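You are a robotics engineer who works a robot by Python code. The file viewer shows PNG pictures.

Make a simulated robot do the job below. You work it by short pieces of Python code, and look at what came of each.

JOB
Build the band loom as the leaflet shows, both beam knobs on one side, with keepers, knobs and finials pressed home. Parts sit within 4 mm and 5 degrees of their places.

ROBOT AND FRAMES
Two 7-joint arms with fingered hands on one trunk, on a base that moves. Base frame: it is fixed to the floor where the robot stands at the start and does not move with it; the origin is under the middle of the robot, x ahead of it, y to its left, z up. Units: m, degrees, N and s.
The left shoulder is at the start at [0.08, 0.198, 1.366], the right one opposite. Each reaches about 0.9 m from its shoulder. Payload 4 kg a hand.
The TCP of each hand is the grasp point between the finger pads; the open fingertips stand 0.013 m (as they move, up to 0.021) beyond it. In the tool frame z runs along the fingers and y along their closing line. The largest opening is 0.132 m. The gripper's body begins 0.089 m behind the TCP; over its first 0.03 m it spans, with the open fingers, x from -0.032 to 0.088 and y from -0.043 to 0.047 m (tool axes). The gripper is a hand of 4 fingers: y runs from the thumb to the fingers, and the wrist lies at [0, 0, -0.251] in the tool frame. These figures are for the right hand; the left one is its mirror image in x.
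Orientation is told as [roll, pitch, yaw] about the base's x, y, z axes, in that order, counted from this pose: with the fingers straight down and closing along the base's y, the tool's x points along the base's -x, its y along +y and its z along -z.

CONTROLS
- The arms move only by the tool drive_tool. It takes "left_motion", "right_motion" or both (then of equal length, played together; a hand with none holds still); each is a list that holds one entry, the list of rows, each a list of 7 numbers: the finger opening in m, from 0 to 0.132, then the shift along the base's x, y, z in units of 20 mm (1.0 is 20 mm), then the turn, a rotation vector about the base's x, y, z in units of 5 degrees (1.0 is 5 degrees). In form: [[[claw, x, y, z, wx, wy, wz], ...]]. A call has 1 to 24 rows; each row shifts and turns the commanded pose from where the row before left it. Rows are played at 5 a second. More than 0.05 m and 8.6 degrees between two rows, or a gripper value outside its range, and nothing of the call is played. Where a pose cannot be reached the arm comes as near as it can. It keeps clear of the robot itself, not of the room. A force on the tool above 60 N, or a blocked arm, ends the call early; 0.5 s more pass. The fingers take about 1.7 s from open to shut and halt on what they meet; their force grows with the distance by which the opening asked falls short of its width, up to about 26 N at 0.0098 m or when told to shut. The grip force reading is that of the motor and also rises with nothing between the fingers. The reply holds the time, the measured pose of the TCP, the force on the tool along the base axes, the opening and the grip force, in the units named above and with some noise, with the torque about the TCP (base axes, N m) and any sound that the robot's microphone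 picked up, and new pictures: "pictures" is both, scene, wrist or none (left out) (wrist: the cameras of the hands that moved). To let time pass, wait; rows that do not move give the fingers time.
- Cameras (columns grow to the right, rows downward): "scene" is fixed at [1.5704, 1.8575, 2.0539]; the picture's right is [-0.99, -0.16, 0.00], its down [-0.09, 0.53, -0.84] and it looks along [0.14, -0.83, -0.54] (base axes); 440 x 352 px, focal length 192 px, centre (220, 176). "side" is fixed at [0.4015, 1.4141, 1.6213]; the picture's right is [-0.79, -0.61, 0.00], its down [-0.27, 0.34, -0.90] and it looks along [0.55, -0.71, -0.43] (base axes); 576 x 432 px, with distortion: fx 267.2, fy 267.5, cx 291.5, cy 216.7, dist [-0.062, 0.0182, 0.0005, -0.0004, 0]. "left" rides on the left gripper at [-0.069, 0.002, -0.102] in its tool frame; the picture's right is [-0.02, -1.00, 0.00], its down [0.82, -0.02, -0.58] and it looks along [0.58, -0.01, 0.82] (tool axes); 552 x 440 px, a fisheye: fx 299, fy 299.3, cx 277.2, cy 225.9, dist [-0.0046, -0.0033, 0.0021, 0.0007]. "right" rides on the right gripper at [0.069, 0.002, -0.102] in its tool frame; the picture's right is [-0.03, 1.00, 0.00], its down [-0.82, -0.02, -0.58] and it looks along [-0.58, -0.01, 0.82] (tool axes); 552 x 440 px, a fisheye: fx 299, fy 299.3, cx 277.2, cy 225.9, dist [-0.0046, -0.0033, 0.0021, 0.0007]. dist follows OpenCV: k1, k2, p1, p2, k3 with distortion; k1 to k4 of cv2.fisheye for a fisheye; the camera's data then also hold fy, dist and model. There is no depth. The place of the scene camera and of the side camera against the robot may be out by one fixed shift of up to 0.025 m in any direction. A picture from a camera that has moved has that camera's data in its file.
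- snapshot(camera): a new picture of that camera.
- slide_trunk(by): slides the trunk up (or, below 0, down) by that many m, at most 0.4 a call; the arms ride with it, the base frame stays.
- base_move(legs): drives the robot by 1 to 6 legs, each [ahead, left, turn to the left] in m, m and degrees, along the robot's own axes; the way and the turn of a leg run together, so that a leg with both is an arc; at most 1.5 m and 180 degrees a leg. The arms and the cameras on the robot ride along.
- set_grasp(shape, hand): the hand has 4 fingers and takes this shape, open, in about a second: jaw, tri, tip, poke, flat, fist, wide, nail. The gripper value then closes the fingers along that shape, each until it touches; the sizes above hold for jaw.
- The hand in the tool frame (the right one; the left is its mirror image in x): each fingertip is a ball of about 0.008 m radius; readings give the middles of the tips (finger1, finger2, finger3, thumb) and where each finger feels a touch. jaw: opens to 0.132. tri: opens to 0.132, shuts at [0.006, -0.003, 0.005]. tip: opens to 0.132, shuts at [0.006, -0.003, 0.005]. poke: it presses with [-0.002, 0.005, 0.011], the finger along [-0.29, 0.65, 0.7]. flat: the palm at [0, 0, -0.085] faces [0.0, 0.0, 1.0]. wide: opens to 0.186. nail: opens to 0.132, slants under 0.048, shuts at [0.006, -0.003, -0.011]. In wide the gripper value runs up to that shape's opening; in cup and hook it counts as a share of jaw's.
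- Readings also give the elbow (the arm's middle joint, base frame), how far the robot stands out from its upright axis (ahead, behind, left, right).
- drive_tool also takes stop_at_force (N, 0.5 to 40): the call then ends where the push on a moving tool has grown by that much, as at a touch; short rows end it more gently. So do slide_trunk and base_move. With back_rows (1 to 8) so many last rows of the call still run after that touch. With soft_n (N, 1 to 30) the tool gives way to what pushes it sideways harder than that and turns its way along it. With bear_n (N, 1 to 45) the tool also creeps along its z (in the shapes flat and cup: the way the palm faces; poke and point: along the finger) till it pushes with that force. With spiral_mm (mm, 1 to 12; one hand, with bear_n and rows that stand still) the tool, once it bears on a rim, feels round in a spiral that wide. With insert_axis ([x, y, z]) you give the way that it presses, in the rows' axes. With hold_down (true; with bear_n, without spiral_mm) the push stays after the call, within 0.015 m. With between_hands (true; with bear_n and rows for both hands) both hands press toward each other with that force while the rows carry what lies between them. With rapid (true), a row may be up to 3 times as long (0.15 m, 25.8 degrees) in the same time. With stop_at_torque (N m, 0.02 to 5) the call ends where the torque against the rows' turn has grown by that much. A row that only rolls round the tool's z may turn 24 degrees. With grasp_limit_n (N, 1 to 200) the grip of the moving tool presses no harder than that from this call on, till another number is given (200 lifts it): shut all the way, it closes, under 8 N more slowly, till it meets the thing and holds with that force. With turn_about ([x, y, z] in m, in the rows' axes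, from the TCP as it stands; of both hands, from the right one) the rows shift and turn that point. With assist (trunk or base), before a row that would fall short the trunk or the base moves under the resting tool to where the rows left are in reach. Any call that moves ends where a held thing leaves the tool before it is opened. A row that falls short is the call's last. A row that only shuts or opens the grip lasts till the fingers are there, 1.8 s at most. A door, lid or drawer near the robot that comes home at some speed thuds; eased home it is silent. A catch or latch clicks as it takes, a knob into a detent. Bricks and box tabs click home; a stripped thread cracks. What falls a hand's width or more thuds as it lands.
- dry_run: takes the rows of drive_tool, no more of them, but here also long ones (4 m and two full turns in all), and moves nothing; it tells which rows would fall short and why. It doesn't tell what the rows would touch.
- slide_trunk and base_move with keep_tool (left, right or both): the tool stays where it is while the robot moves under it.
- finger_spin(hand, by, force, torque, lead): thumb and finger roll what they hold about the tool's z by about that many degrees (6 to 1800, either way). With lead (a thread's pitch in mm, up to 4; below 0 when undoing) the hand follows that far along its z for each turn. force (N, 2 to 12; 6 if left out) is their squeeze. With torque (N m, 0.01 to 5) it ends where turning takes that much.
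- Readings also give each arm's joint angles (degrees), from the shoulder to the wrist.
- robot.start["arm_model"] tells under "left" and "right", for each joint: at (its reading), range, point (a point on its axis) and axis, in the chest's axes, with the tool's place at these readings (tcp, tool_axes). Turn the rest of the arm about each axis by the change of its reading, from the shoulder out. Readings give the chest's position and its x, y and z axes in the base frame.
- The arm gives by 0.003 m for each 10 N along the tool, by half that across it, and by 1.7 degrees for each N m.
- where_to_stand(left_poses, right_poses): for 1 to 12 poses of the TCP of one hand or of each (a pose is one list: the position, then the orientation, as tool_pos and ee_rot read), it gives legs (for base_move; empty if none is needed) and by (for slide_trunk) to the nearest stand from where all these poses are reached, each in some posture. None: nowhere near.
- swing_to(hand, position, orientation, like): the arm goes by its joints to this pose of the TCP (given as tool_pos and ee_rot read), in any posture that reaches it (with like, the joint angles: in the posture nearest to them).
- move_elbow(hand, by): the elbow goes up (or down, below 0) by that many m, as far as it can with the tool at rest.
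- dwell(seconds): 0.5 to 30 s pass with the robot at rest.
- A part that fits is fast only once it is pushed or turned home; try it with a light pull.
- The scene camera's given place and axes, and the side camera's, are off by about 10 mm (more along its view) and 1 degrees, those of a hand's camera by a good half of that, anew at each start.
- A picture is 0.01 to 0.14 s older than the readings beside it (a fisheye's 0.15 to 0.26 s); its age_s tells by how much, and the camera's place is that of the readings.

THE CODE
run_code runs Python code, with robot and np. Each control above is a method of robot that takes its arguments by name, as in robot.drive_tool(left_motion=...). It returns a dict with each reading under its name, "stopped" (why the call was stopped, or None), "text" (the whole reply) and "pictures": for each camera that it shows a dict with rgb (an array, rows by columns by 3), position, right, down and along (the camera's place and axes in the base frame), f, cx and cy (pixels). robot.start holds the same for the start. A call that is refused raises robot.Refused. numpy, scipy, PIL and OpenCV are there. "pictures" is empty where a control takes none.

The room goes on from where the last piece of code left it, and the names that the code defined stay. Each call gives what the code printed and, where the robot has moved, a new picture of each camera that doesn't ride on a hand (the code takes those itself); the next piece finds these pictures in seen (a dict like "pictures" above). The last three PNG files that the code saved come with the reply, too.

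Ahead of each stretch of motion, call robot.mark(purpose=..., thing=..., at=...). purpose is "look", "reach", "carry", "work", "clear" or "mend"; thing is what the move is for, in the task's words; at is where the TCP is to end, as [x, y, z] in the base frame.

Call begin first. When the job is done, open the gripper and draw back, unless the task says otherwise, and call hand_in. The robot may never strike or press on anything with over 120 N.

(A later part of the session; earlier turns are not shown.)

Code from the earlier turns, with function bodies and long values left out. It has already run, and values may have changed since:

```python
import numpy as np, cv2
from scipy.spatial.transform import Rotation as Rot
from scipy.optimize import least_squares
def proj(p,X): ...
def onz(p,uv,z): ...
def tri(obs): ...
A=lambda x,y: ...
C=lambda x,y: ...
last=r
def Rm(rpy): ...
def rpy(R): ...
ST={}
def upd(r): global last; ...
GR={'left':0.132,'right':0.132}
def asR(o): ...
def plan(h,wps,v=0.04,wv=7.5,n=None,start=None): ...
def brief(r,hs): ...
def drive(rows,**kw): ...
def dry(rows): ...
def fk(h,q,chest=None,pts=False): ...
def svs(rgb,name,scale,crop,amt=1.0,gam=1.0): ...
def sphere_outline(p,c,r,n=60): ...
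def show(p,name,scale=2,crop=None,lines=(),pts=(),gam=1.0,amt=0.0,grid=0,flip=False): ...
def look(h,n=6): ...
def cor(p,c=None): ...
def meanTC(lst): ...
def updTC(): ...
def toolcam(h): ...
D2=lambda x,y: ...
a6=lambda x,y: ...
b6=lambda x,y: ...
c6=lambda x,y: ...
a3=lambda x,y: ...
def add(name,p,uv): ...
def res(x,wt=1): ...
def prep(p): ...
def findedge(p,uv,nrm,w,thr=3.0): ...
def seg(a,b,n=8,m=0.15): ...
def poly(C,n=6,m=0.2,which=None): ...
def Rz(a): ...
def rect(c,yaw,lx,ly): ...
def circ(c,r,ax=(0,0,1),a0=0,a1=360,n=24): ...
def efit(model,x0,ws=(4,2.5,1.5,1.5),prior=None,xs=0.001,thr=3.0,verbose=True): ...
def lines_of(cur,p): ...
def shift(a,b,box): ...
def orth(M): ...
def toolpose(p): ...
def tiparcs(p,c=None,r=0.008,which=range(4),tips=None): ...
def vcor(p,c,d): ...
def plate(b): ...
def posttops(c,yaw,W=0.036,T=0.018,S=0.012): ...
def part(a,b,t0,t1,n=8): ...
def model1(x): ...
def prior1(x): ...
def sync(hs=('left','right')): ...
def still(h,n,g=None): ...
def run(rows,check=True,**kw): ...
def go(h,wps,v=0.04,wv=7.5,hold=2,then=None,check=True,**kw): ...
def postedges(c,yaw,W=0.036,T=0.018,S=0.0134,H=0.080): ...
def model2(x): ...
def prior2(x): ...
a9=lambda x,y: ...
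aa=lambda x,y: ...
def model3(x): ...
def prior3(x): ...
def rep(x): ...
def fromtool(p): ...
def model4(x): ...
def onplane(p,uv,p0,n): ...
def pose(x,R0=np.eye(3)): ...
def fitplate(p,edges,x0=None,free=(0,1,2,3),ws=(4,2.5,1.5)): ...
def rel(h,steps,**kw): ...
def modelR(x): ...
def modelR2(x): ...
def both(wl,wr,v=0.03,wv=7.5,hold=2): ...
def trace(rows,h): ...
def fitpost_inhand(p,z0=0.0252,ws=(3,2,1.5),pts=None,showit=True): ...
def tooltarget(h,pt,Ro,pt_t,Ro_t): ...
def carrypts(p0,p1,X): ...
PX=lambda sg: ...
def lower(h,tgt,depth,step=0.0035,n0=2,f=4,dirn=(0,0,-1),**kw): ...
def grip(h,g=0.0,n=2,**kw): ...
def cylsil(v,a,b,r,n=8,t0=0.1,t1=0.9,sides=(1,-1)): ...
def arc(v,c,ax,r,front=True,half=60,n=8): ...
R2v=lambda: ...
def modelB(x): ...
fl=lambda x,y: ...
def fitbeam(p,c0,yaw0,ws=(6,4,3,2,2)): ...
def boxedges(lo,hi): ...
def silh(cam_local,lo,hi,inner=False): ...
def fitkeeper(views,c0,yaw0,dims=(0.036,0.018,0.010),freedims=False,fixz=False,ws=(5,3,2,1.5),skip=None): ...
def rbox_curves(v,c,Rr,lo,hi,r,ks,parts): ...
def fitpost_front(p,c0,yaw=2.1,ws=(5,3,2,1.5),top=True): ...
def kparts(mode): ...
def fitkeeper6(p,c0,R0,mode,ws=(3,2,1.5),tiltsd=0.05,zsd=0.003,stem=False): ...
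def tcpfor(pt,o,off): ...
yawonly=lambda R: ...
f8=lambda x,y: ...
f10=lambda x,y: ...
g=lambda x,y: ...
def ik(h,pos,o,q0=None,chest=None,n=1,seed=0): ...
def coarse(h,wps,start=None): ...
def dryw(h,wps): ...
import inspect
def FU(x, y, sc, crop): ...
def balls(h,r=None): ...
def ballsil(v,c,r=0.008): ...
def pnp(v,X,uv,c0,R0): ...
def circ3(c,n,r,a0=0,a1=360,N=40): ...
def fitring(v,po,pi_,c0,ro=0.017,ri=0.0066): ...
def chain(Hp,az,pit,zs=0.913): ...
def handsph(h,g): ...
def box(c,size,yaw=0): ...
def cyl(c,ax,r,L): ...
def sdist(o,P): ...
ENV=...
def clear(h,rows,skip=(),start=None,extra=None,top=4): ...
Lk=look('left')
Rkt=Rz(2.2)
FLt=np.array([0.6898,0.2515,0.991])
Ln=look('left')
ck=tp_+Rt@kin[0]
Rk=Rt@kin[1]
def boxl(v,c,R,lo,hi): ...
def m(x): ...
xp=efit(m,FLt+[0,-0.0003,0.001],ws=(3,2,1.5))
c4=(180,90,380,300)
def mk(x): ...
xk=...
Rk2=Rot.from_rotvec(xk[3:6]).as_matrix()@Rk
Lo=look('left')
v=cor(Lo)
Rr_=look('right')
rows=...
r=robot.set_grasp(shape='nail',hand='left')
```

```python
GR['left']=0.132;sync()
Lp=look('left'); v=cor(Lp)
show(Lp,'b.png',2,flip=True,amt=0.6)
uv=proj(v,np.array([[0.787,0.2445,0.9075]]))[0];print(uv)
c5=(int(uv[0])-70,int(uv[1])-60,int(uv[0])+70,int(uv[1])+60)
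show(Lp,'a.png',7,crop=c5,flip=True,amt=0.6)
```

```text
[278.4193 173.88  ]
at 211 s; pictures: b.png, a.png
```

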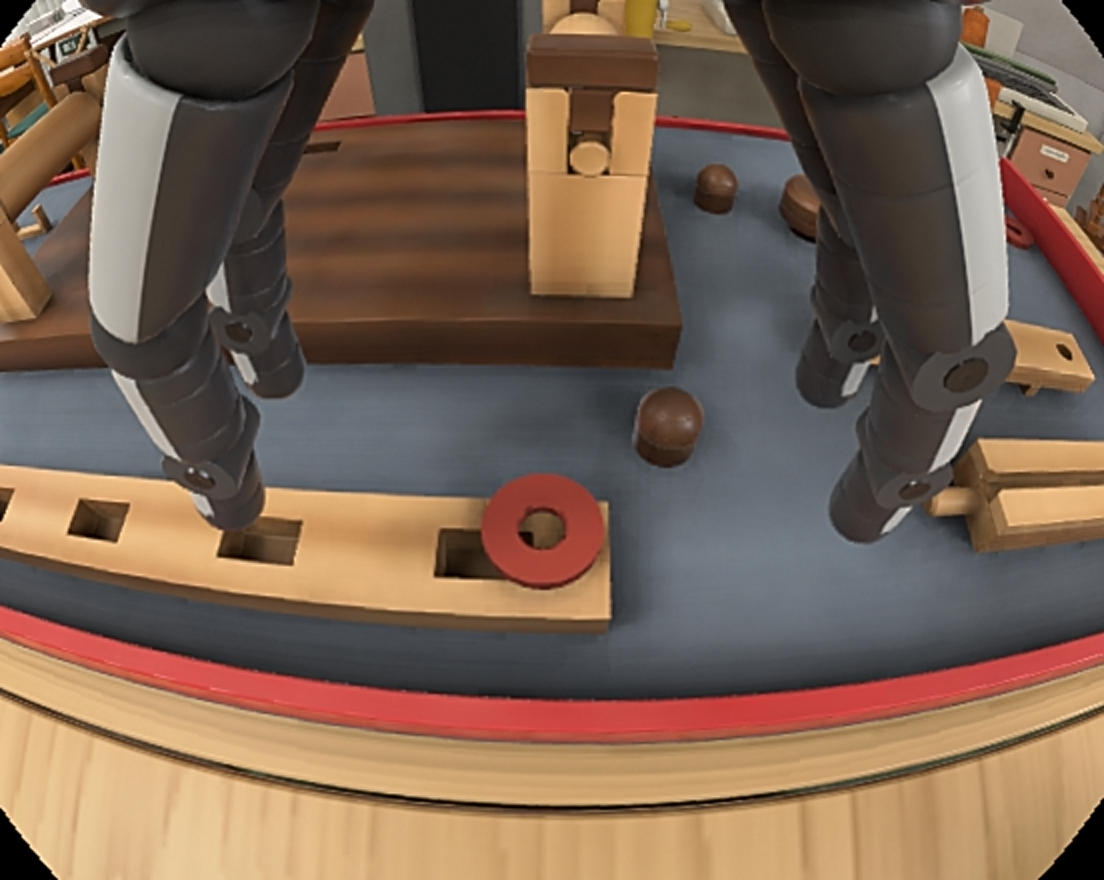

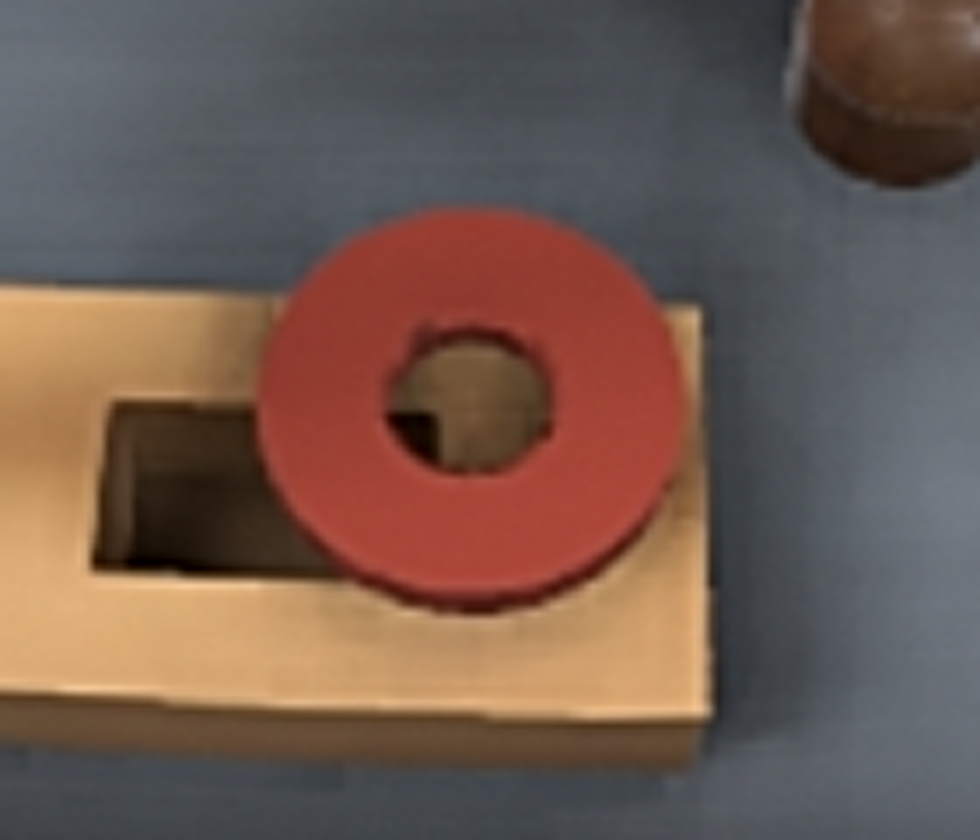

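```python
def mr(x,P,arcs=((0,360),),inner=True):
    vv=cor(P);o=[(P,proj(vv,circ3(x[:3],[0,0,1],x[3],a,b,int((b-a)/9)))) for a,b in arcs]
    if inner: o+=[(P,proj(vv,circ3(x[:3],[0,0,1],x[4],-70,70,12)))]
    return o
for z in (0.9075,0.9095):
    x=efit(lambda x:mr(np.r_[x[:2],z,x[2:]],Lp),[0.787,0.244,0.017,0.0066],ws=(4,2,1.5));print(z,x)
c_p=proj(v,np.array([np.r_[x[:2],z]]))[0]
vk=cor(Lk);xk=efit(lambda x:mr(np.r_[x[:2],z,x[2],0.0066],Lk,inner=False),[0.787,0.244,0.017],ws=(4,2,1.5));print(xk)
c_k=proj(vk,np.array([np.r_[xk[:2],z]]))[0]
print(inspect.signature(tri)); 
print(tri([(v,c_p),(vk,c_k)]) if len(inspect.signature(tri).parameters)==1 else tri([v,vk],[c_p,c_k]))
print('rack',onz(v,np.array([FU(*a,7,c5) for a in[(700,306),(713,716),(0,286),(0,688),(112,400),(90,571),(438,413)]]),0.9055))
```

```text
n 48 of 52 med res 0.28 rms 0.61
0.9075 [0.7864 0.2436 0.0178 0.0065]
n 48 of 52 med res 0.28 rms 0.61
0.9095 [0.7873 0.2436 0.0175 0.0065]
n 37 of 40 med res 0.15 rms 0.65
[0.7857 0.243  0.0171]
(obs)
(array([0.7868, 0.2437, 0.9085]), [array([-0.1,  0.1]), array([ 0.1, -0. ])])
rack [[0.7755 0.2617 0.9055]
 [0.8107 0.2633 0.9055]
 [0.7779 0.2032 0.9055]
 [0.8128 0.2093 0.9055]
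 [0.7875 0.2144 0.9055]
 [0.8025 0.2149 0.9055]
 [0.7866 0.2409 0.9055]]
at 211 s; pictures: none, as the robot has not moved
```

```python
r=go('left',[([0.7868,0.2436,0.934],[0,0,2.5],0.040)],v=0.012,hold=3)
print(r['left_fingertips']);B=balls('left')
Lq=look('left'); v=cor(Lq)
show(Lq,'a.png',5,crop=(170,110,380,300),flip=True,amt=0.6,lines=[ballsil(v,c) for c in B])
show(Lq,'b.png',2,flip=True,amt=0.6)
```

```text
t 213.2 stopped: None
  left p [0.7867, 0.2432, 0.9336] rot [-0.2, 0.2, 2.4] F [-0.6, 0.4, 0.3] T [0.02, -0.03, 0.02] w 0.0394 gf 0.0 j [-5.7, 22.4, 38.2, 35.0, 39.9, -117.7, 137.7]
  > left_mean force: [0.02, 0.2, -0.02]
  > right_mean force: [-0.11, 0.23, -0.1]
  > left joints allow a turn about the tool's z of: [310.0, -40.0]
  > stops so far: 1
  cam-tool left [0.7867 0.2428 0.9327] [-0.26  0.15  2.48]
[[-0.0177, 0.0277, -0.0105], [0.0177, 0.0283, -0.0108], [0.0186, -0.0266, -0.0105], [-0.0174, -0.029, -0.0096]]
at 213 s; pictures: scene, side, a.png, b.png
```

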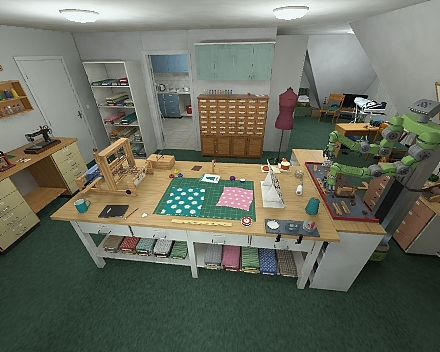

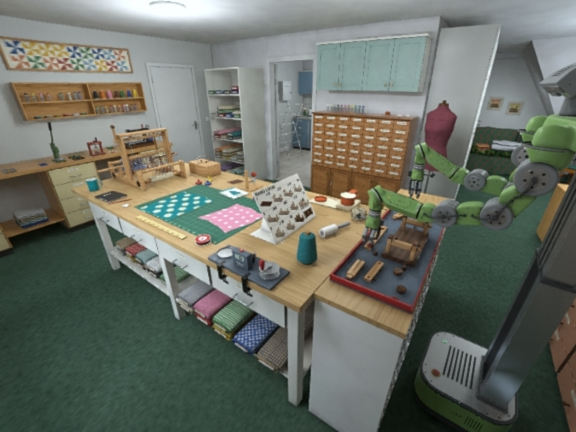

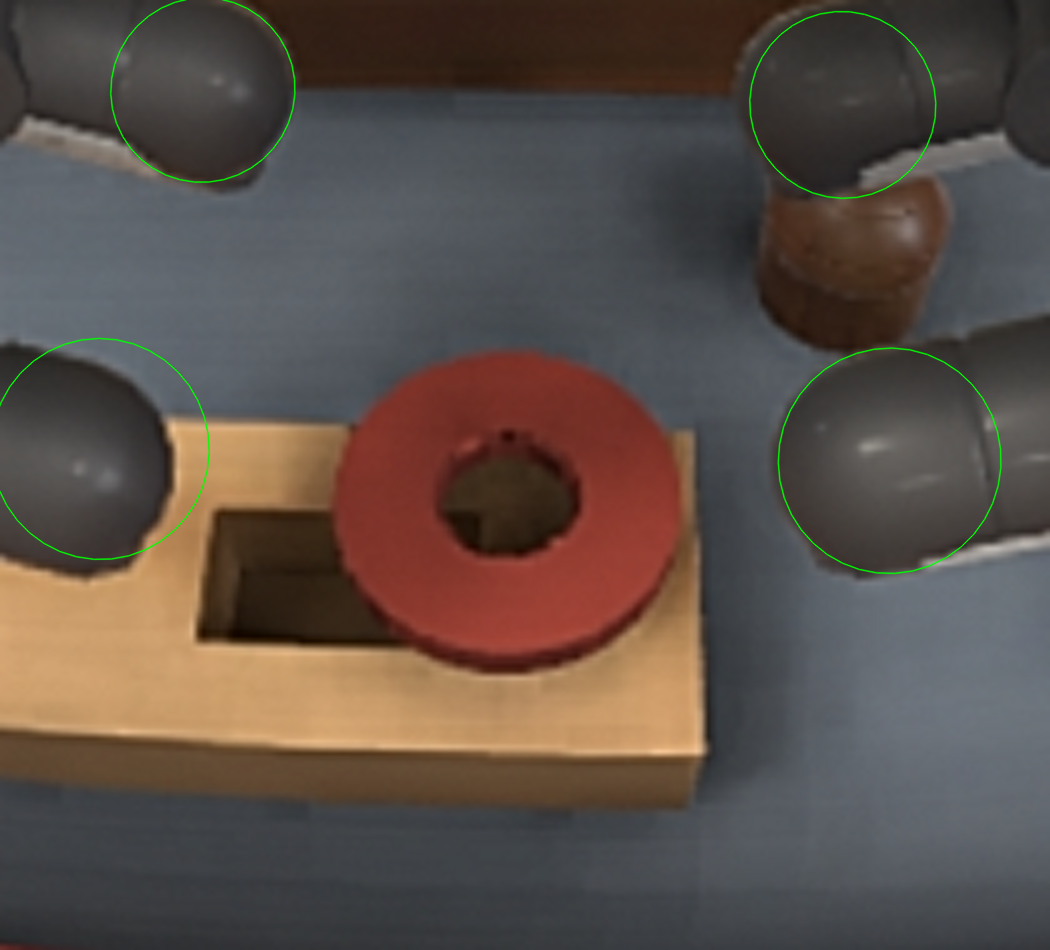

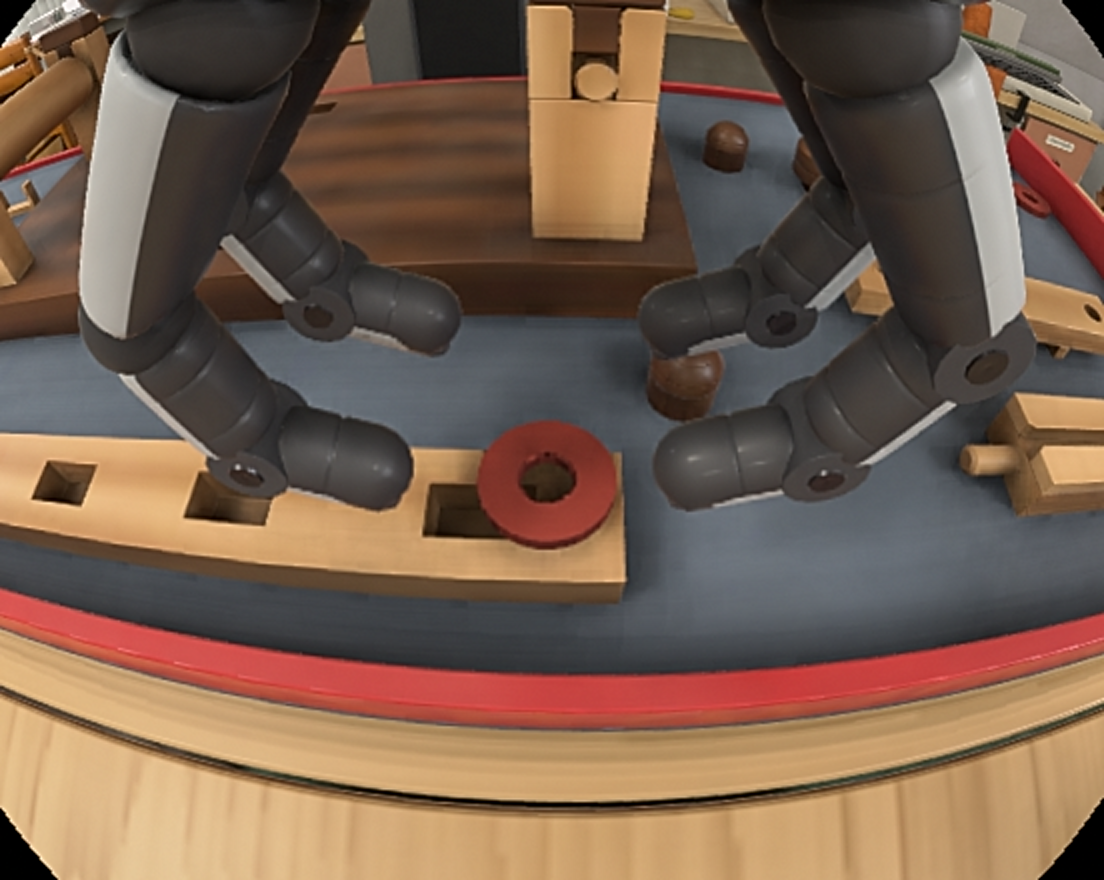

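```python
x=efit(lambda x:mr(np.r_[x[:2],0.9085,x[2:]],Lq),[0.787,0.2436,0.0175,0.0066],ws=(4,2,1.5));print(x)
rc=np.r_[x[:2],0.9085]
tgt=rc-ST['left']['R']@np.array([0.018,0,0]);tgt[2]=0.914
dl=tgt-ST['left']['p'];print(dl)
r=rel('left',[(dl[0]*.3,dl[1]*.3,dl[2]*.2,(0.1,0,0),0.045),(dl[0]*.4,dl[1]*.4,dl[2]*.3,(0.1,0,0)),(dl[0]*.3,dl[1]*.3,dl[2]*.3),(0,0,dl[2]*.2)]+[(0,0,-0.002)]*7,stop_at_force=2.5)
print(r['left_fingertips'],r.get('left_touch'));B=balls('left')
Lr=look('left'); v=cor(Lr)
show(Lr,'a.png',5,crop=(170,150,380,340),flip=True,amt=0.6)
```

```text
n 46 of 52 med res 0.37 rms 0.72
[0.788  0.2428 0.0176 0.0061]
[ 0.0192  0.0007 -0.0187]
t 216.3 stopped: None
  left p [0.8046, 0.2437, 0.899] rot [-0.2, -0.1, 2.3] F [0.2, -0.9, 0.9] T [-0.03, 0.02, -0.03] w 0.047 gf 0.1 j [-5.5, 30.8, 27.5, 30.5, 34.3, -107.2, 132.0]
  > left_touch: [-, -, [0.0215, -0.026, -0.0027], -]
  > left joints allow a turn about the tool's z of: [300.0, -40.0]
  > stops so far: 1
  cam-tool left [0.8051 0.2443 0.9012] [-0.12 -0.31  2.43]
[[-0.0174, 0.0295, -0.0111], [0.0183, 0.0291, -0.0113], [0.0176, -0.0305, -0.0106], [-0.0186, -0.0306, -0.0117]] [None, None, [0.0215, -0.026, -0.0027], None]
at 216 s; pictures: scene, side, a.png
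```

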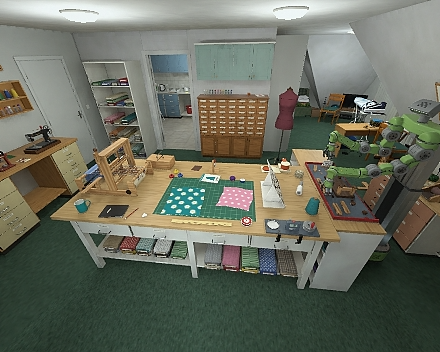

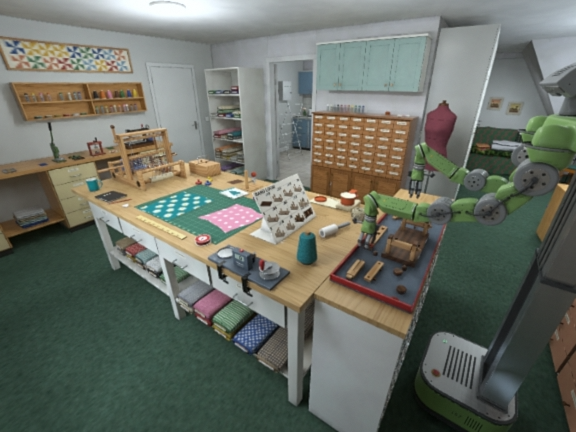

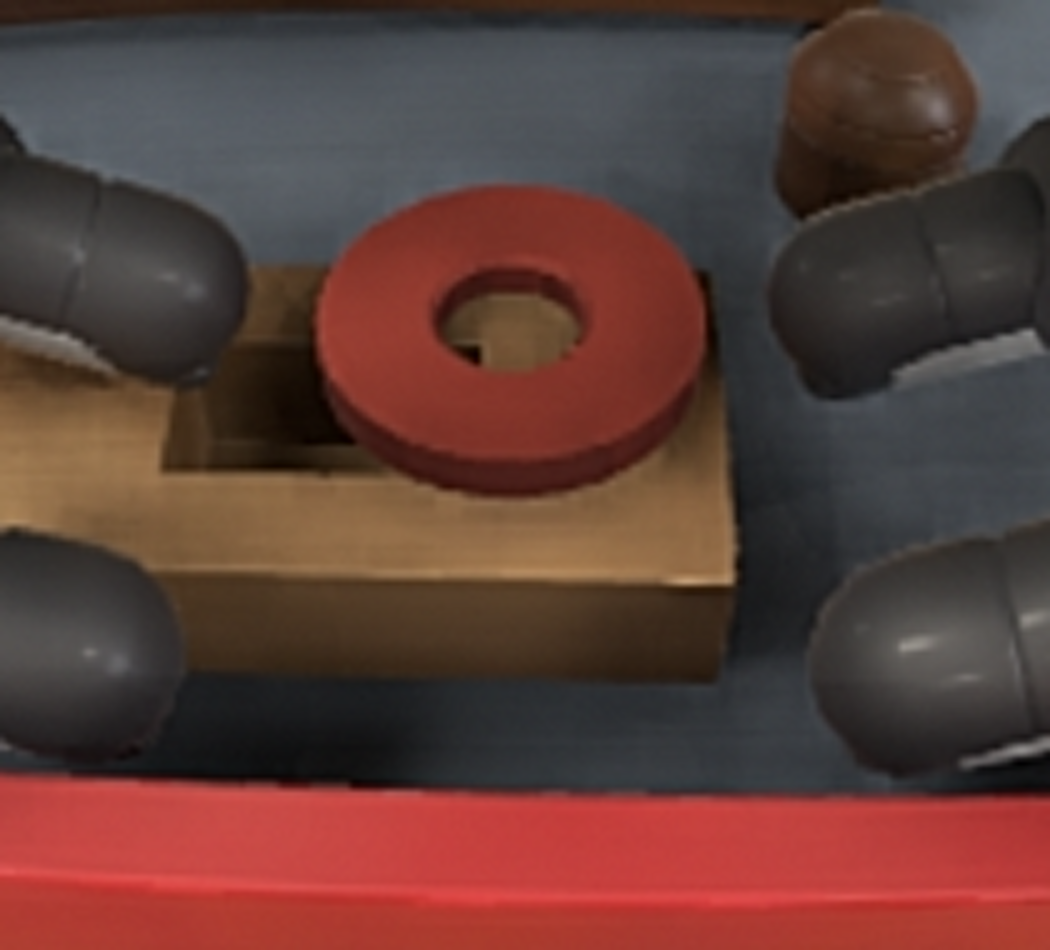

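```python
x=efit(lambda x:mr(np.r_[x[:2],0.908,x[2:]],Lr),[0.787,0.2436,0.0175,0.0066],ws=(4,2,1.5));print(x,(np.r_[x[:2],0.908]-ST['left']['p'])@ST['left']['R'])
r=grip('left',0.0,2,grasp_limit_n=5)
print(r.get('left_touch'));B=balls('left')
Ls=look('left'); v=cor(Ls)
show(Ls,'a.png',5,crop=(170,150,380,340),flip=True,amt=0.6)
```

```text
n 39 of 52 med res 0.37 rms 0.72
[0.7867 0.2435 0.0182 0.0059] [ 0.0184 -0.     -0.0069]
t 221.9 stopped: None
  left p [0.8047, 0.2441, 0.8989] rot [-0.1, -0.3, 2.3] F [-0.2, 2.2, 0.7] T [-0.03, 0.0, -0.04] w 0.0108 gf 5.4 j [-5.5, 30.9, 27.4, 30.4, 34.3, -107.2, 131.8]
  > left_mean force: [-0.06, 0.94, 0.45]
  > left_touch: [-, [0.0213, 0.018, -0.0052], [0.0179, -0.0155, -0.008], -]
  > right_mean force: [-0.13, -0.03, -0.07]
  > left joints allow a turn about the tool's z of: [300.0, -40.0]
  > stops so far: 1
  cam-tool left [0.8053 0.2447 0.9012] [-0.13 -0.3   2.33]
[[-0.0184, 0.0041, -0.0112], [0.0177, 0.023, -0.011], [0.0179, -0.0209, -0.0124], [-0.0183, -0.0081, -0.0109]]
[None, [0.0213, 0.018, -0.0052], [0.0179, -0.0155, -0.008], None]
at 223 s; pictures: scene, side, a.png
```

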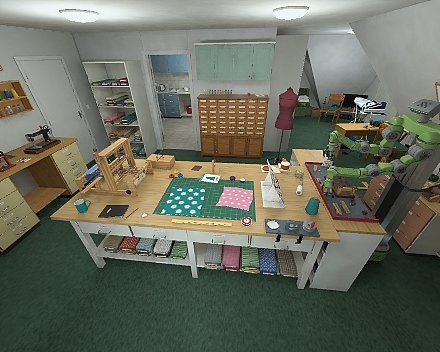

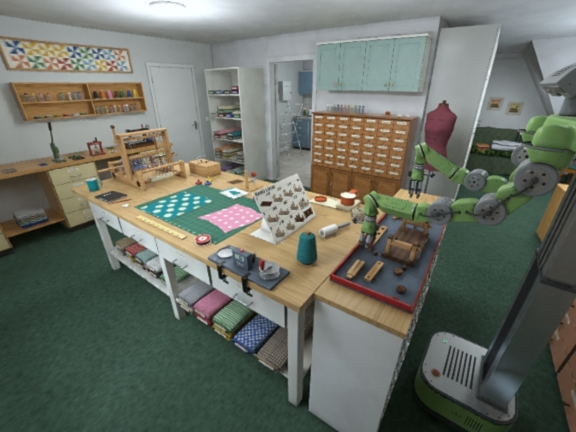

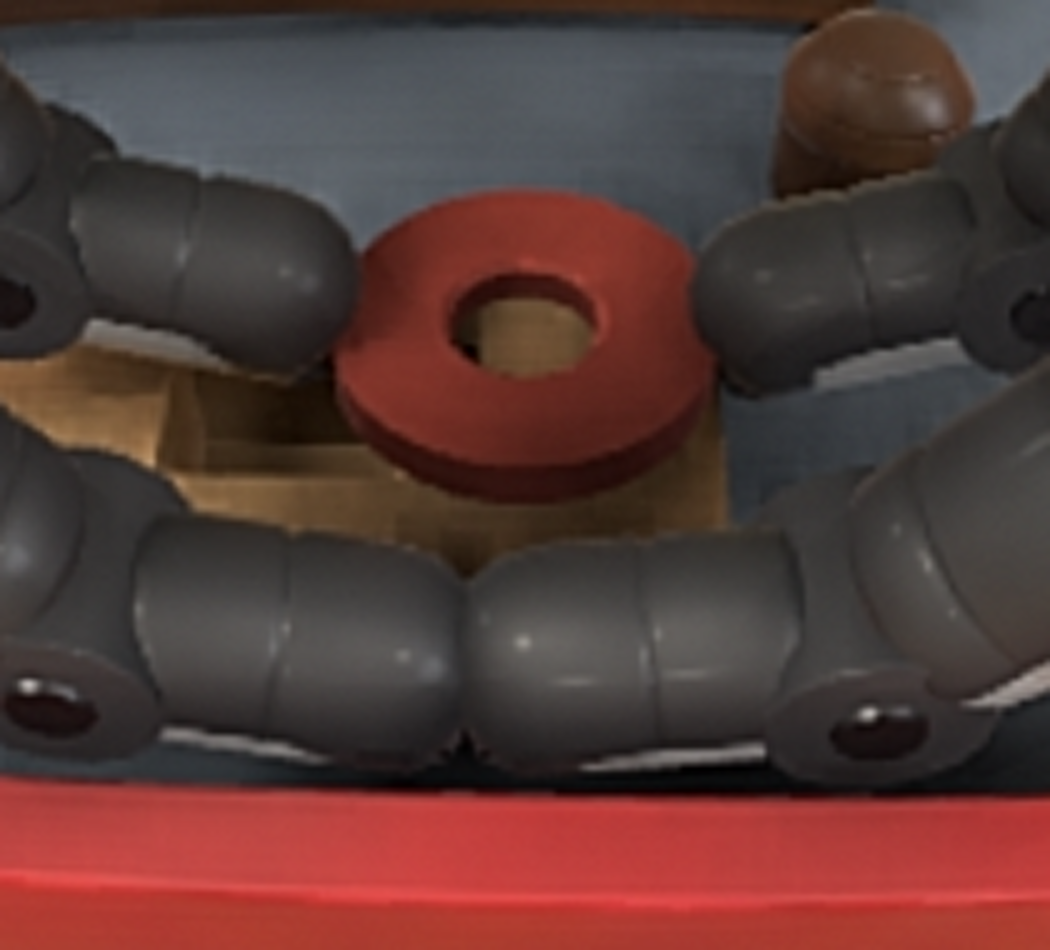

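```python
robot.mark(purpose="carry",thing="red ring",at=[0.563,0.2455,0.987])
r=rel('left',[(0,0,0.004),(0,0,0.008),(0,0,0.008),(0,0,0.008),(0,0,0.008),(0,0,0),(0,0,0)])
print(r['left_fingertips'],r.get('left_touch'));B=balls('left')
Lt2=look('left'); v=cor(Lt2)
show(Lt2,'a.png',5,crop=(170,150,380,340),flip=True,amt=0.6)
```

```text
t 224.4 stopped: None
  left p [0.8044, 0.2434, 0.9364] rot [-0.3, -0.2, 2.4] F [-0.5, -0.7, -0.1] T [-0.02, -0.02, 0.0] w 0.0103 gf 5.0 j [-5.6, 28.3, 34.4, 31.0, 37.9, -114.2, 135.6]
  > left_mean force: [0.09, -0.3, 0.34]
  > left_touch: [-, [0.0175, 0.0158, -0.0092], [0.0162, -0.0161, -0.0039], -]
  > right_mean force: [-0.03, 0.14, 0.24]
  > left joints allow a turn about the tool's z of: [310.0, -40.0]
  > stops so far: 1
  cam-tool left [0.8053 0.2442 0.9372] [-0.14 -0.26  2.49]
[[-0.0184, 0.0041, -0.0112], [0.0182, 0.0218, -0.0105], [0.0179, -0.0209, -0.0124], [-0.0183, -0.0081, -0.0109]] [None, [0.0175, 0.0158, -0.0092], [0.0162, -0.0161, -0.0039], None]
at 225 s; pictures: scene, side, a.png
```

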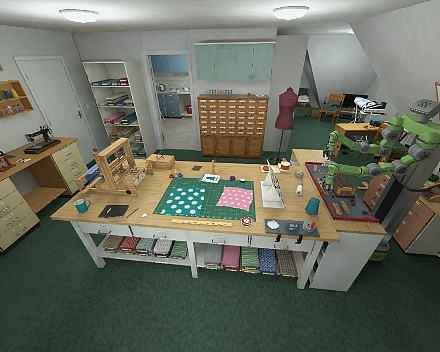

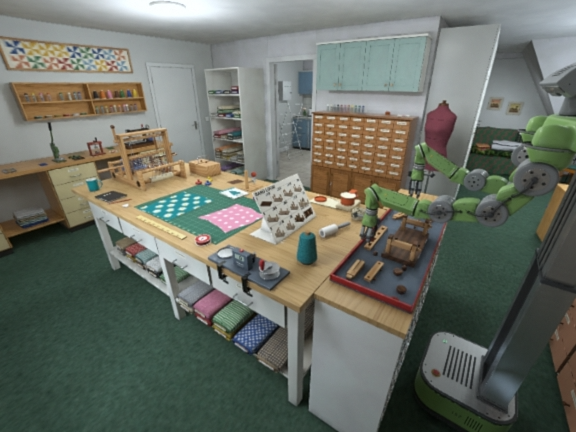

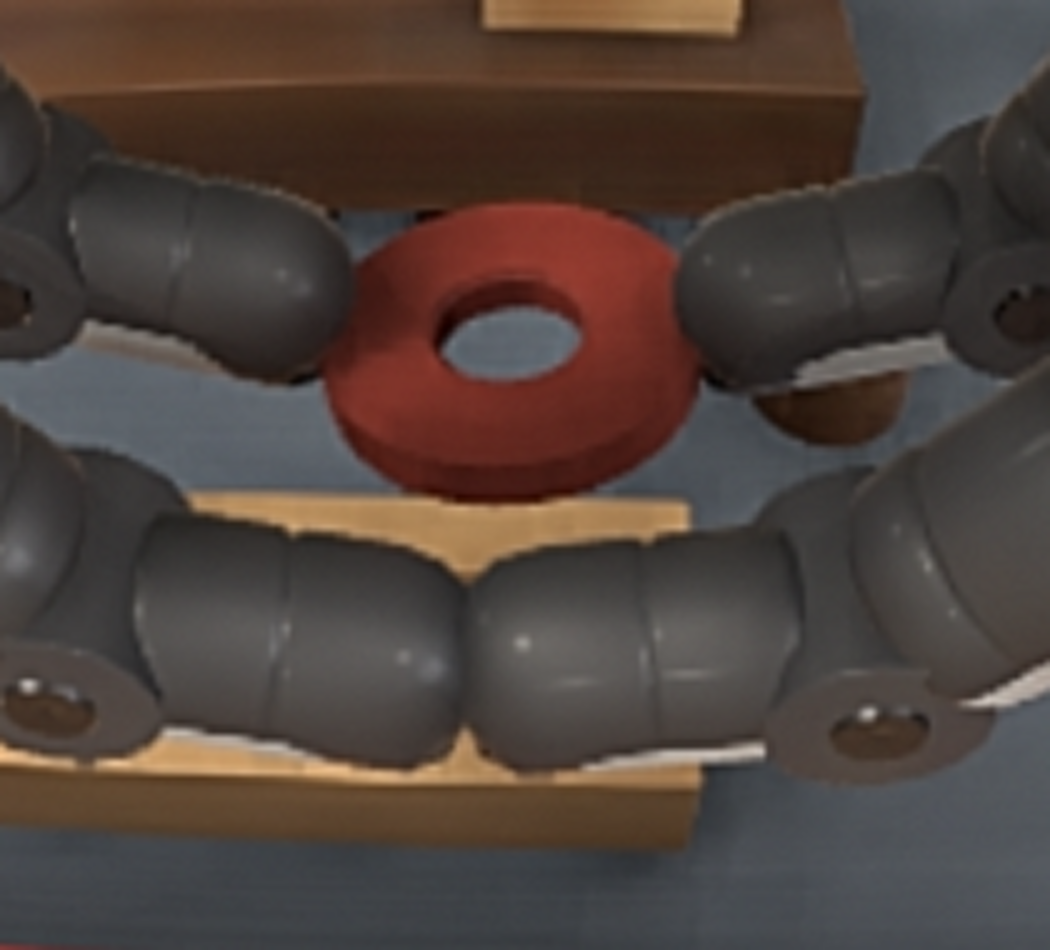

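```python
RO,RI,RT=0.018,0.0065,0.004
def ringmodel(P,x,v=None):
    """x: centre of the palm-side face in the tool frame, two tilts"""
    v=v or cor(P);tp_,Rt=toolpose(P);Rr=Rot.from_rotvec([x[3],x[4],0]).as_matrix()
    def c(r,z,a,b):
        t=np.radians(np.linspace(a,b,max(int(abs(b-a)/7),4)));return (np.c_[r*np.cos(t),r*np.sin(t),z+0*t]@Rr.T+x[:3])@Rt.T+tp_
    return [(P,proj(v,l)) for l in [c(RO,0,-50,50),c(RO,RT,125,235),c(RI,0,110,250),c(RI,RT,-60,60)]]
def fitringhand(P,x0,ws=(4,2.5,1.5,1.5)):
    x=efit(lambda x:ringmodel(P,x),x0,ws=ws,prior=lambda x:[(x[2]-x0[2])/0.002*0.5]);print('ring in tool',x[:3],np.degrees(x[3:]).round(1),'sd',(efit.sd[:3]*1000).round(2),np.degrees(efit.sd[3:]).round(1));return x
x1=fitringhand(Ls,[0.018,0.001,-0.007,0,0])
x2=fitringhand(Lt2,[0.018,0.0,-0.007,-0.1,0.05])
Lt3=look('left');x3=fitringhand(Lt3,x2)
show(Lt3,'a.png',5,crop=(170,150,380,340),flip=True,amt=0.6,lines=[l for p,l in ringmodel(Lt3,x3)])
```

```text
n 63 of 66 med res 0.24 rms 0.46
ring in tool [ 0.025   0.0012 -0.0003] [-0.4  3.4] sd [0.79 0.1  0.87] [0.7 0.9]
n 67 of 66 med res 0.28 rms 0.49
ring in tool [ 0.0252 -0.0003  0.0008] [-5.5  1. ] sd [0.68 0.11 0.75] [0.7 0.7]
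n 67 of 66 med res 0.31 rms 0.43
ring in tool [ 0.0252 -0.0003  0.0008] [-5.6  1. ] sd [0.64 0.11 0.71] [0.7 0.7]
at 228 s; pictures: a.png
```

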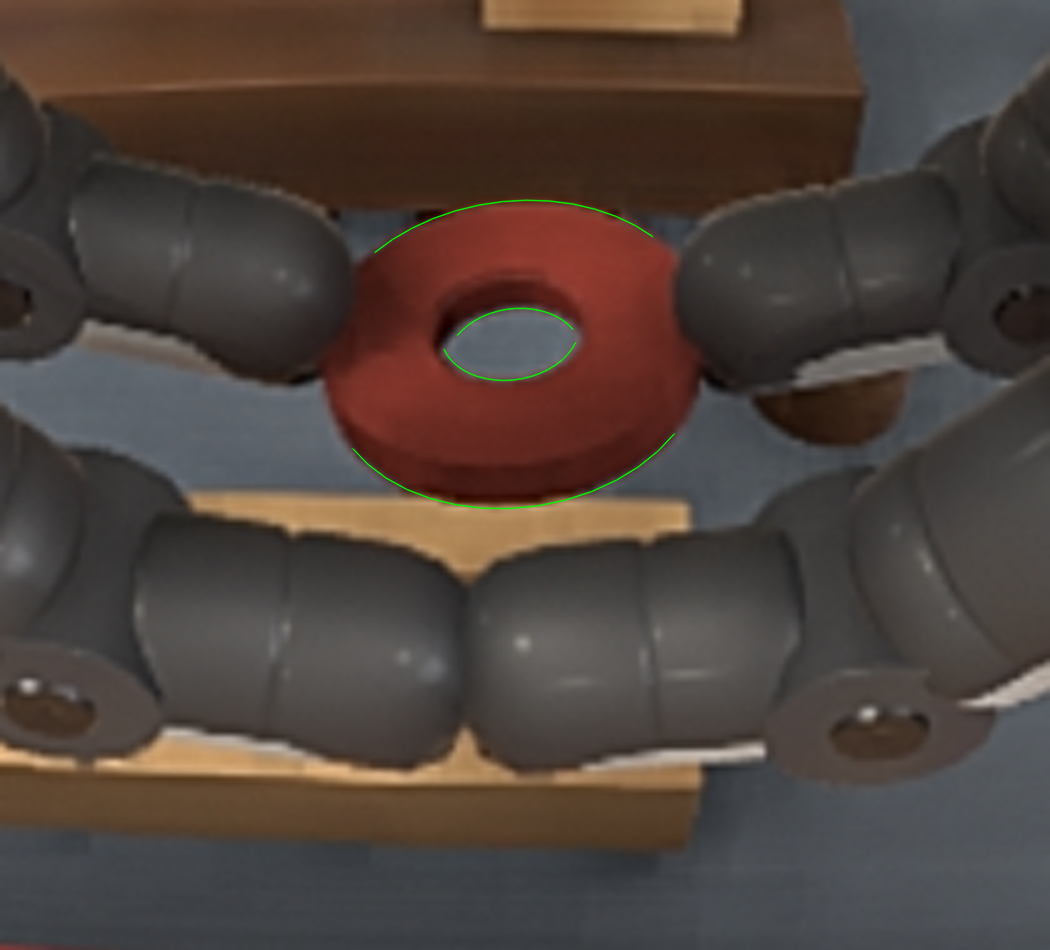

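```python
RO,RI,RT=0.017,0.0063,0.004
x1=fitringhand(Ls,[0.018,0.001,-0.0067,0,0])
x3=fitringhand(Lt3,[0.018,0.0,-0.006,-0.1,0.02])
rin=x3.copy()
axL=np.array([0.546,0.245,0.969]); AX=Rz(2.2)[:,0]
def ringtarget(x,face,axis=AX,o0=(0,-90,2.2)):
    """tool pose that puts the ring's far face centre at face, its axis along axis"""
    n=Rot.from_rotvec([x[3],x[4],0]).as_matrix()[:,2];R=asR(o0);a=R@n;c=np.cross(a,axis);D=Rot.from_rotvec(c/np.linalg.norm(c)*np.arcsin(np.linalg.norm(c))).as_matrix();R=D@R
    return np.array(face)-R@(x[:3]+n*RT),R
for gap in(0.045,0.0,-0.018):
    pp,RR=ringtarget(rin,axL-AX*gap);print(pp,rpy(RR))
pp,RR=ringtarget(rin,axL-AX*0.045);pe,_=ringtarget(rin,axL+AX*0.018)
wp=[([0.77,0.27,1.03],[0,-12,2]),([0.66,0.28,1.06],[0,-45,2]),([0.55,0.265,1.04],[0,-75,2]),(pp,RR),(pe,RR)]
print(dryw('left',[(w[0],rpy(asR(w[1]))) for w in wp]))
print(last['text'])
```

```text
n 64 of 66 med res 0.23 rms 0.39
ring in tool [ 0.0197  0.0012 -0.0058] [-0.6  3. ] sd [0.71 0.1  0.78] [0.7 0.8]
n 67 of 66 med res 0.3 rms 0.39
ring in tool [ 0.0199 -0.0001 -0.0048] [-5.5  0.6] sd [0.64 0.1  0.7 ] [0.6 0.7]
[0.5016 0.2429 0.9889] [177.2639 -89.3865 179.4639]
[0.5466 0.2447 0.9889] [177.2639 -89.3865 179.4639]
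[0.5645 0.2454 0.9889] [177.2639 -89.3865 179.4639]
left hand would fall short: row 3, 4, 5 (row 3: joint 7 at its end (1 is at the shoulder); short by 0.004 m and 1.0 degrees; another posture of the arm reaches the last pose; with assist the robot looks for a place from which the rows are in reach)
time_s: 224.4
left_tool_pos: [0.8044, 0.2434, 0.9364]
left_ee_rot: [-0.3, -0.2, 2.4]
left_force: [-0.5, -0.7, -0.1]
left_mean force: [0.09, -0.3, 0.34]
left_ft_torque: [-0.02, -0.02, 0.0]
left_gripper_width: 0.0103
left_grip_force: 5.0
left_shape: nail
left_fingertips: [[-0.0184, 0.0041, -0.0112], [0.0182, 0.0218, -0.0105], [0.0179, -0.0209, -0.0124], [-0.0183, -0.0081, -0.0109]]
left_touch: [-, [0.0175, 0.0158, -0.0092], [0.0162, -0.0161, -0.0039], -]
left_joint angles: [-5.6, 28.3, 34.4, 31.0, 37.9, -114.2, 135.6]
left_elbow: [0.4969, 0.2719, 1.2026]
right_tool_pos: [0.7085, -0.169, 1.084]
right_ee_rot: [0.3, -0.4, 20.2]
right_force: [-0.1, 1.3, 0.5]
right_mean force: [-0.03, 0.14, 0.24]
right_ft_torque: [-0.01, -0.03, -0.02]
right_gripper_width: 0.0494
right_grip_force: 0.1
right_shape: jaw
right_fingertips: [[0.0178, 0.0329, 0.005], [-0.0175, 0.0329, 0.005], [-0.0178, -0.033, 0.0049], [0.0177, -0.032, 0.0046]]
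right_joint angles: [9.1, -1.6, 83.4, 33.1, 116.4, 152.7, -3.1]
right_elbow: [0.4161, -0.1231, 1.2447]
left joints allow a turn about the tool's z of: [310.0, -40.0]
trunk travel left (down, up): [-0.807, 0.033]
robot x, y, heading: [0.1749, 0.0961, 0.3]
stands out: [0.728, 0.275, 0.275, 0.343]
chest position: [0.1752, 0.0978, 1.3978]
chest axes: [[1.0, 0.0018, -0.003], [-0.0018, 1.0, 0.0004], [0.003, -0.0004, 1.0]]
stops so far: 1
at 230 s; pictures: scene, side
```

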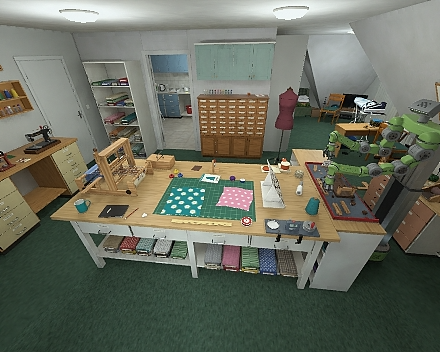

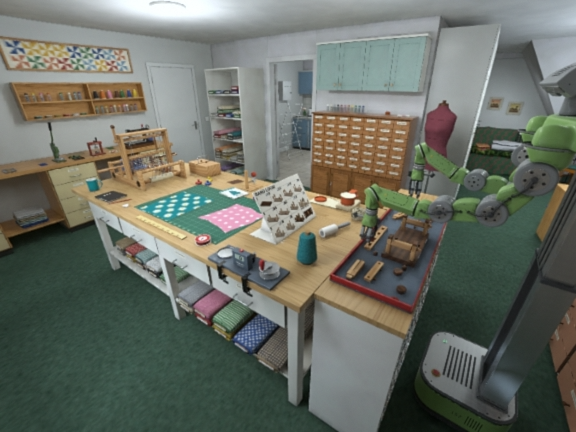

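```python
def wristsol(h,j1,pitchsum,o,q0):
    Rt=asR(o)
    def f(w):
        p,R=fk(h,[j1,pitchsum-90,45,45,*w]);return Rot.from_matrix(R@Rt.T).as_rotvec()
    so=least_squares(f,q0,x_scale=30);return so.x.round(0),np.abs(so.fun).max()<1e-3
P=fk('left',last['left_joint angles'],pts=True);print(P)
for ps_ in (60,75,90,105,120):
    P=fk('left',[0,ps_-90,45,45,0,0,0],pts=True);e=P[5]-P[4];print(ps_,'forearm elev',np.degrees(np.arctan2(e[2],e[0])).round(0),end=' ')
    q=[0,-60,120]
    for j1 in (-80,-60,-40,-20,0,20,40):
        w,ok=wristsol('left',j1,ps_,[0,-90,2],q);print(j1,w.astype(int).tolist(),'' if ok else 'X',end=' ');q=w
    print()
```

```text
[[0.2532 0.2946 1.498 ]
 [0.2531 0.2948 1.3979]
 [0.332  0.2872 1.2499]
 [0.4969 0.2714 1.2047]
 [0.5962 0.2619 1.1748]
 [0.8023 0.242  1.1879]
 [0.8028 0.2417 1.1179]]
60 forearm elev -30.0 -80 [-63, -100, 241]  -60 [-83, -78, 235]  -40 [-104, -58, 237]  -20 [-130, -43, 248]  0 [-167, -35, 276]  20 [-203, -40, 309]  40 [-223, -55, 331]  
75 forearm elev -15.0 -80 [-62, -99, 225]  -60 [-77, -74, 218]  -40 [-93, -51, 216]  -20 [-115, -31, 224]  0 [-168, -18, 267]  20 [-225, -27, 326]  40 [-239, -47, 349]  
90 forearm elev -0.0 -80 [-60, -98, 210]  -60 [-70, -73, 200]  -40 [-77, -49, 193]  -20 [-84, -25, 187]  0 [-92, -2, 183]  20 [-95, 21, 175]  40 [-101, 44, 168]  
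105 forearm elev 15.0 -80 [-58, -99, 195]  -60 [-62, -74, 184]  -40 [-61, -51, 172]  -20 [-50, -30, 152]  0 [-3, -17, 102]  20 [59, -27, 48]  40 [84, -47, 36]  
120 forearm elev 30.0 -80 [-55, -100, 181]  -60 [-53, -78, 169]  -40 [-45, -58, 155]  -20 [-28, -42, 134]  0 [5, -35, 102]  20 [44, -40, 72]  40 [72, -55, 58]
at 230 s; pictures: none, as the robot has not moved
```

```python
LP=[[0.49,0.243,0.989,0,-90,2],[0.565,0.245,0.989,0,-90,2],[0.495,-0.037,0.989,0,-90,2],[0.575,-0.035,0.989,0,-90,2],[0.47,0.243,0.969,0,-90,2],[0.48,-0.037,0.969,0,-90,2],[0.60,0.365,0.905,0,0,0],[0.555,0.50,0.905,0,0,0],[0.557,0.53,0.885,0,0,-90],[0.52,0.2,1.05,0,-60,2]]
r_=robot.where_to_stand(left_poses=LP);print(r_['text'])
r_=robot.where_to_stand(left_poses=LP,right_poses=[[0.64,0.249,0.975,0,0,2],[0.65,-0.032,0.975,0,0,2],[0.64,0.249,1.05,0,0,2]]);print(r_['text'])
for bx,by,cz in [(0.025,0.096,1.40),(0.0,0.096,1.33),(0.0,0.13,1.30)]:
    ch=(np.array([bx,by,cz]),np.eye(3));print(bx,by,cz)
    for p_ in LP[:6]:
        s=ik('left',p_[:3],p_[3:],q0=[-30,-20,50,60,70,40,10],chest=ch)[0];P=fk('left',s[1],ch,pts=True);print('  ',s,'elbow',P[3].round(2))
```

```text
legs: [[-0.075, 0.0, 0.0]]
by: -0.1
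legs: [[-0.075, 0.0, 0.0], [0.0, 0.0, 15.0]]
by: -0.1
0.025 0.096 1.4
   (np.float64(0.0), array([-24., -50.,  38.,  84.,  47.,  36.,  29.])) elbow [-0.01  0.35  1.12]
   (np.float64(0.0), array([-15., -37.,  35.,  78.,  46.,  25.,  34.])) elbow [0.04 0.31 1.1 ]
   (np.float64(0.0), array([-68., -11.,  40.,  45.,  60.,  83.,  -7.])) elbow [0.13 0.22 1.11]
   (np.float64(0.0), array([-57.,  -1.,  34.,  40.,  61.,  71.,  -0.])) elbow [0.17 0.19 1.11]
   (np.float64(0.0), array([-27., -51.,  37.,  81.,  44.,  42.,  30.])) elbow [-0.02  0.35  1.12]
   (np.float64(0.0), array([-70.,  -9.,  37.,  43.,  59.,  86.,  -5.])) elbow [0.13 0.21 1.1 ]
0.0 0.096 1.33
   (np.float64(0.0), array([-20., -53.,  43.,  94.,  68.,  27.,   9.])) elbow [-0.04  0.34  1.06]
   (np.float64(0.0), array([-14., -43.,  49.,  80.,  73.,  18.,   9.])) elbow [0.02 0.31 1.04]
   (np.float64(0.0), array([-64., -17.,  51.,  51.,  66.,  78., -17.])) elbow [0.11 0.23 1.05]
   (np.float64(0.0), array([-54.,  -6.,  45.,  45.,  68.,  66., -11.])) elbow [0.15 0.2  1.06]
   (np.float64(0.0), array([-23., -54.,  40.,  94.,  61.,  31.,  16.])) elbow [-0.05  0.35  1.06]
   (np.float64(0.0), array([-66., -16.,  48.,  50.,  64.,  81., -15.])) elbow [0.11 0.23 1.05]
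0.0 0.13 1.3
   (np.float64(0.0), array([-30., -52.,  44.,  98.,  80.,  37.,  -9.])) elbow [-0.03  0.39  1.03]
   (np.float64(0.0), array([-21., -46.,  57.,  79.,  83.,  27.,  -7.])) elbow [0.03 0.35 1.03]
   (np.float64(0.0), array([-66., -11.,  51.,  49.,  67.,  81., -22.])) elbow [0.12 0.23 1.03]
   (np.float64(0.0), array([-57.,  -1.,  46.,  42.,  69.,  69., -16.])) elbow [0.16 0.21 1.04]
   (np.float64(0.0), array([-34., -56.,  47.,  94.,  71.,  42.,  -1.])) elbow [-0.03  0.4   1.03]
   (np.float64(0.0), array([-68., -11.,  50.,  48.,  65.,  83., -20.])) elbow [0.12 0.23 1.03]
at 232 s; pictures: scene, side
```

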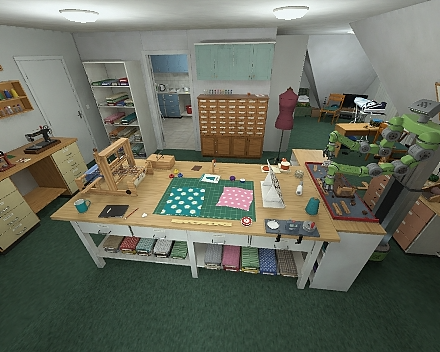

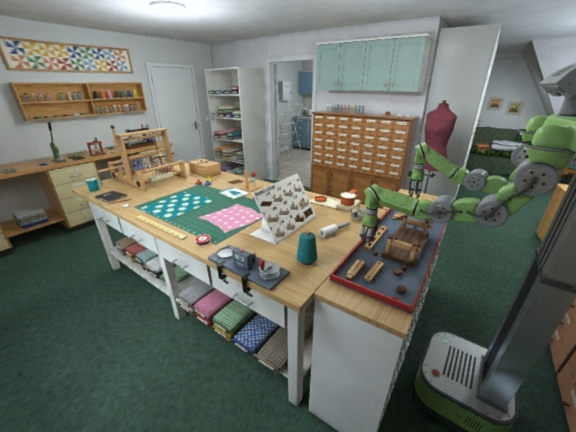

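```python
r=go('left',[([0.802,0.25,1.0],[0,-5,2],0),([0.785,0.26,1.07],[0,-25,2],0)],v=0.03,hold=0)
r=robot.base_move(legs=[[-0.155,0,0]]);upd(r);sync();print(r['text'])
Lu2=look('left');x4=fitringhand(Lu2,rin)
show(Lu2,'a.png',2,flip=True,amt=0.6)
```

```text
t 236.1 stopped: None
  left p [0.7843, 0.2584, 1.0695] rot [0.2, -24.9, 2.0] F [0.9, -0.4, -0.3] T [-0.01, 0.01, 0.01] w 0.0103 gf 5.1 j [-5.7, -5.5, 63.7, 62.3, 36.3, -117.8, 136.2]
  > left_touch: [-, [0.0185, 0.0154, -0.008], [0.0165, -0.0158, -0.0045], -]
  > left joints allow a turn about the tool's z of: [320.0, -40.0]
  > stops so far: 1
  cam-tool left [0.784  0.26   1.0709] [  0.23 -24.78   2.02]
time_s: 238.3
left_tool_pos: [0.6281, 0.258, 1.0708]
left_ee_rot: [0.1, -25.0, 2.0]
left_force: [-0.2, 0.0, -0.9]
left_ft_torque: [0.03, -0.02, -0.01]
left_gripper_width: 0.0103
left_grip_force: 4.8
left_shape: nail
left_fingertips: [[-0.0184, 0.0041, -0.0112], [0.0182, 0.0218, -0.0105], [0.0179, -0.0209, -0.0124], [-0.0183, -0.0081, -0.0109]]
left_touch: [-, [0.0183, 0.0158, -0.0077], [0.0154, -0.0161, -0.0039], -]
left_joint angles: [-5.7, -5.5, 63.8, 62.3, 36.4, -117.9, 136.3]
left_elbow: [0.2433, 0.282, 1.1758]
right_tool_pos: [0.5528, -0.1705, 1.0853]
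right_ee_rot: [0.2, -0.6, 20.0]
right_force: [0.4, -0.4, 1.0]
right_ft_torque: [0.01, -0.01, -0.01]
right_gripper_width: 0.0494
right_grip_force: 0.1
right_shape: jaw
right_fingertips: [[0.0178, 0.0329, 0.005], [-0.0175, 0.0329, 0.005], [-0.0178, -0.033, 0.0049], [0.0177, -0.032, 0.0046]]
right_joint angles: [9.2, -1.6, 82.9, 33.6, 116.7, 152.4, -2.9]
right_elbow: [0.2627, -0.1261, 1.244]
trunk travel left (down, up): [-0.809, 0.031]
robot x, y, heading: [0.0179, 0.1004, 0.3]
stands out: [0.642, 0.275, 0.275, 0.344]
chest position: [0.0185, 0.0986, 1.3998]
chest axes: [[1.0, 0.0018, 0.0], [-0.0018, 1.0, 0.0003], [0.0, -0.0003, 1.0]]
stops so far: 1
n 67 of 66 med res 0.26 rms 0.39
ring in tool [ 0.0204 -0.0003 -0.0038] [-5.6  0.7] sd [0.74 0.11 0.82] [0.7 0.7]
at 239 s; pictures: scene, side, a.png
```

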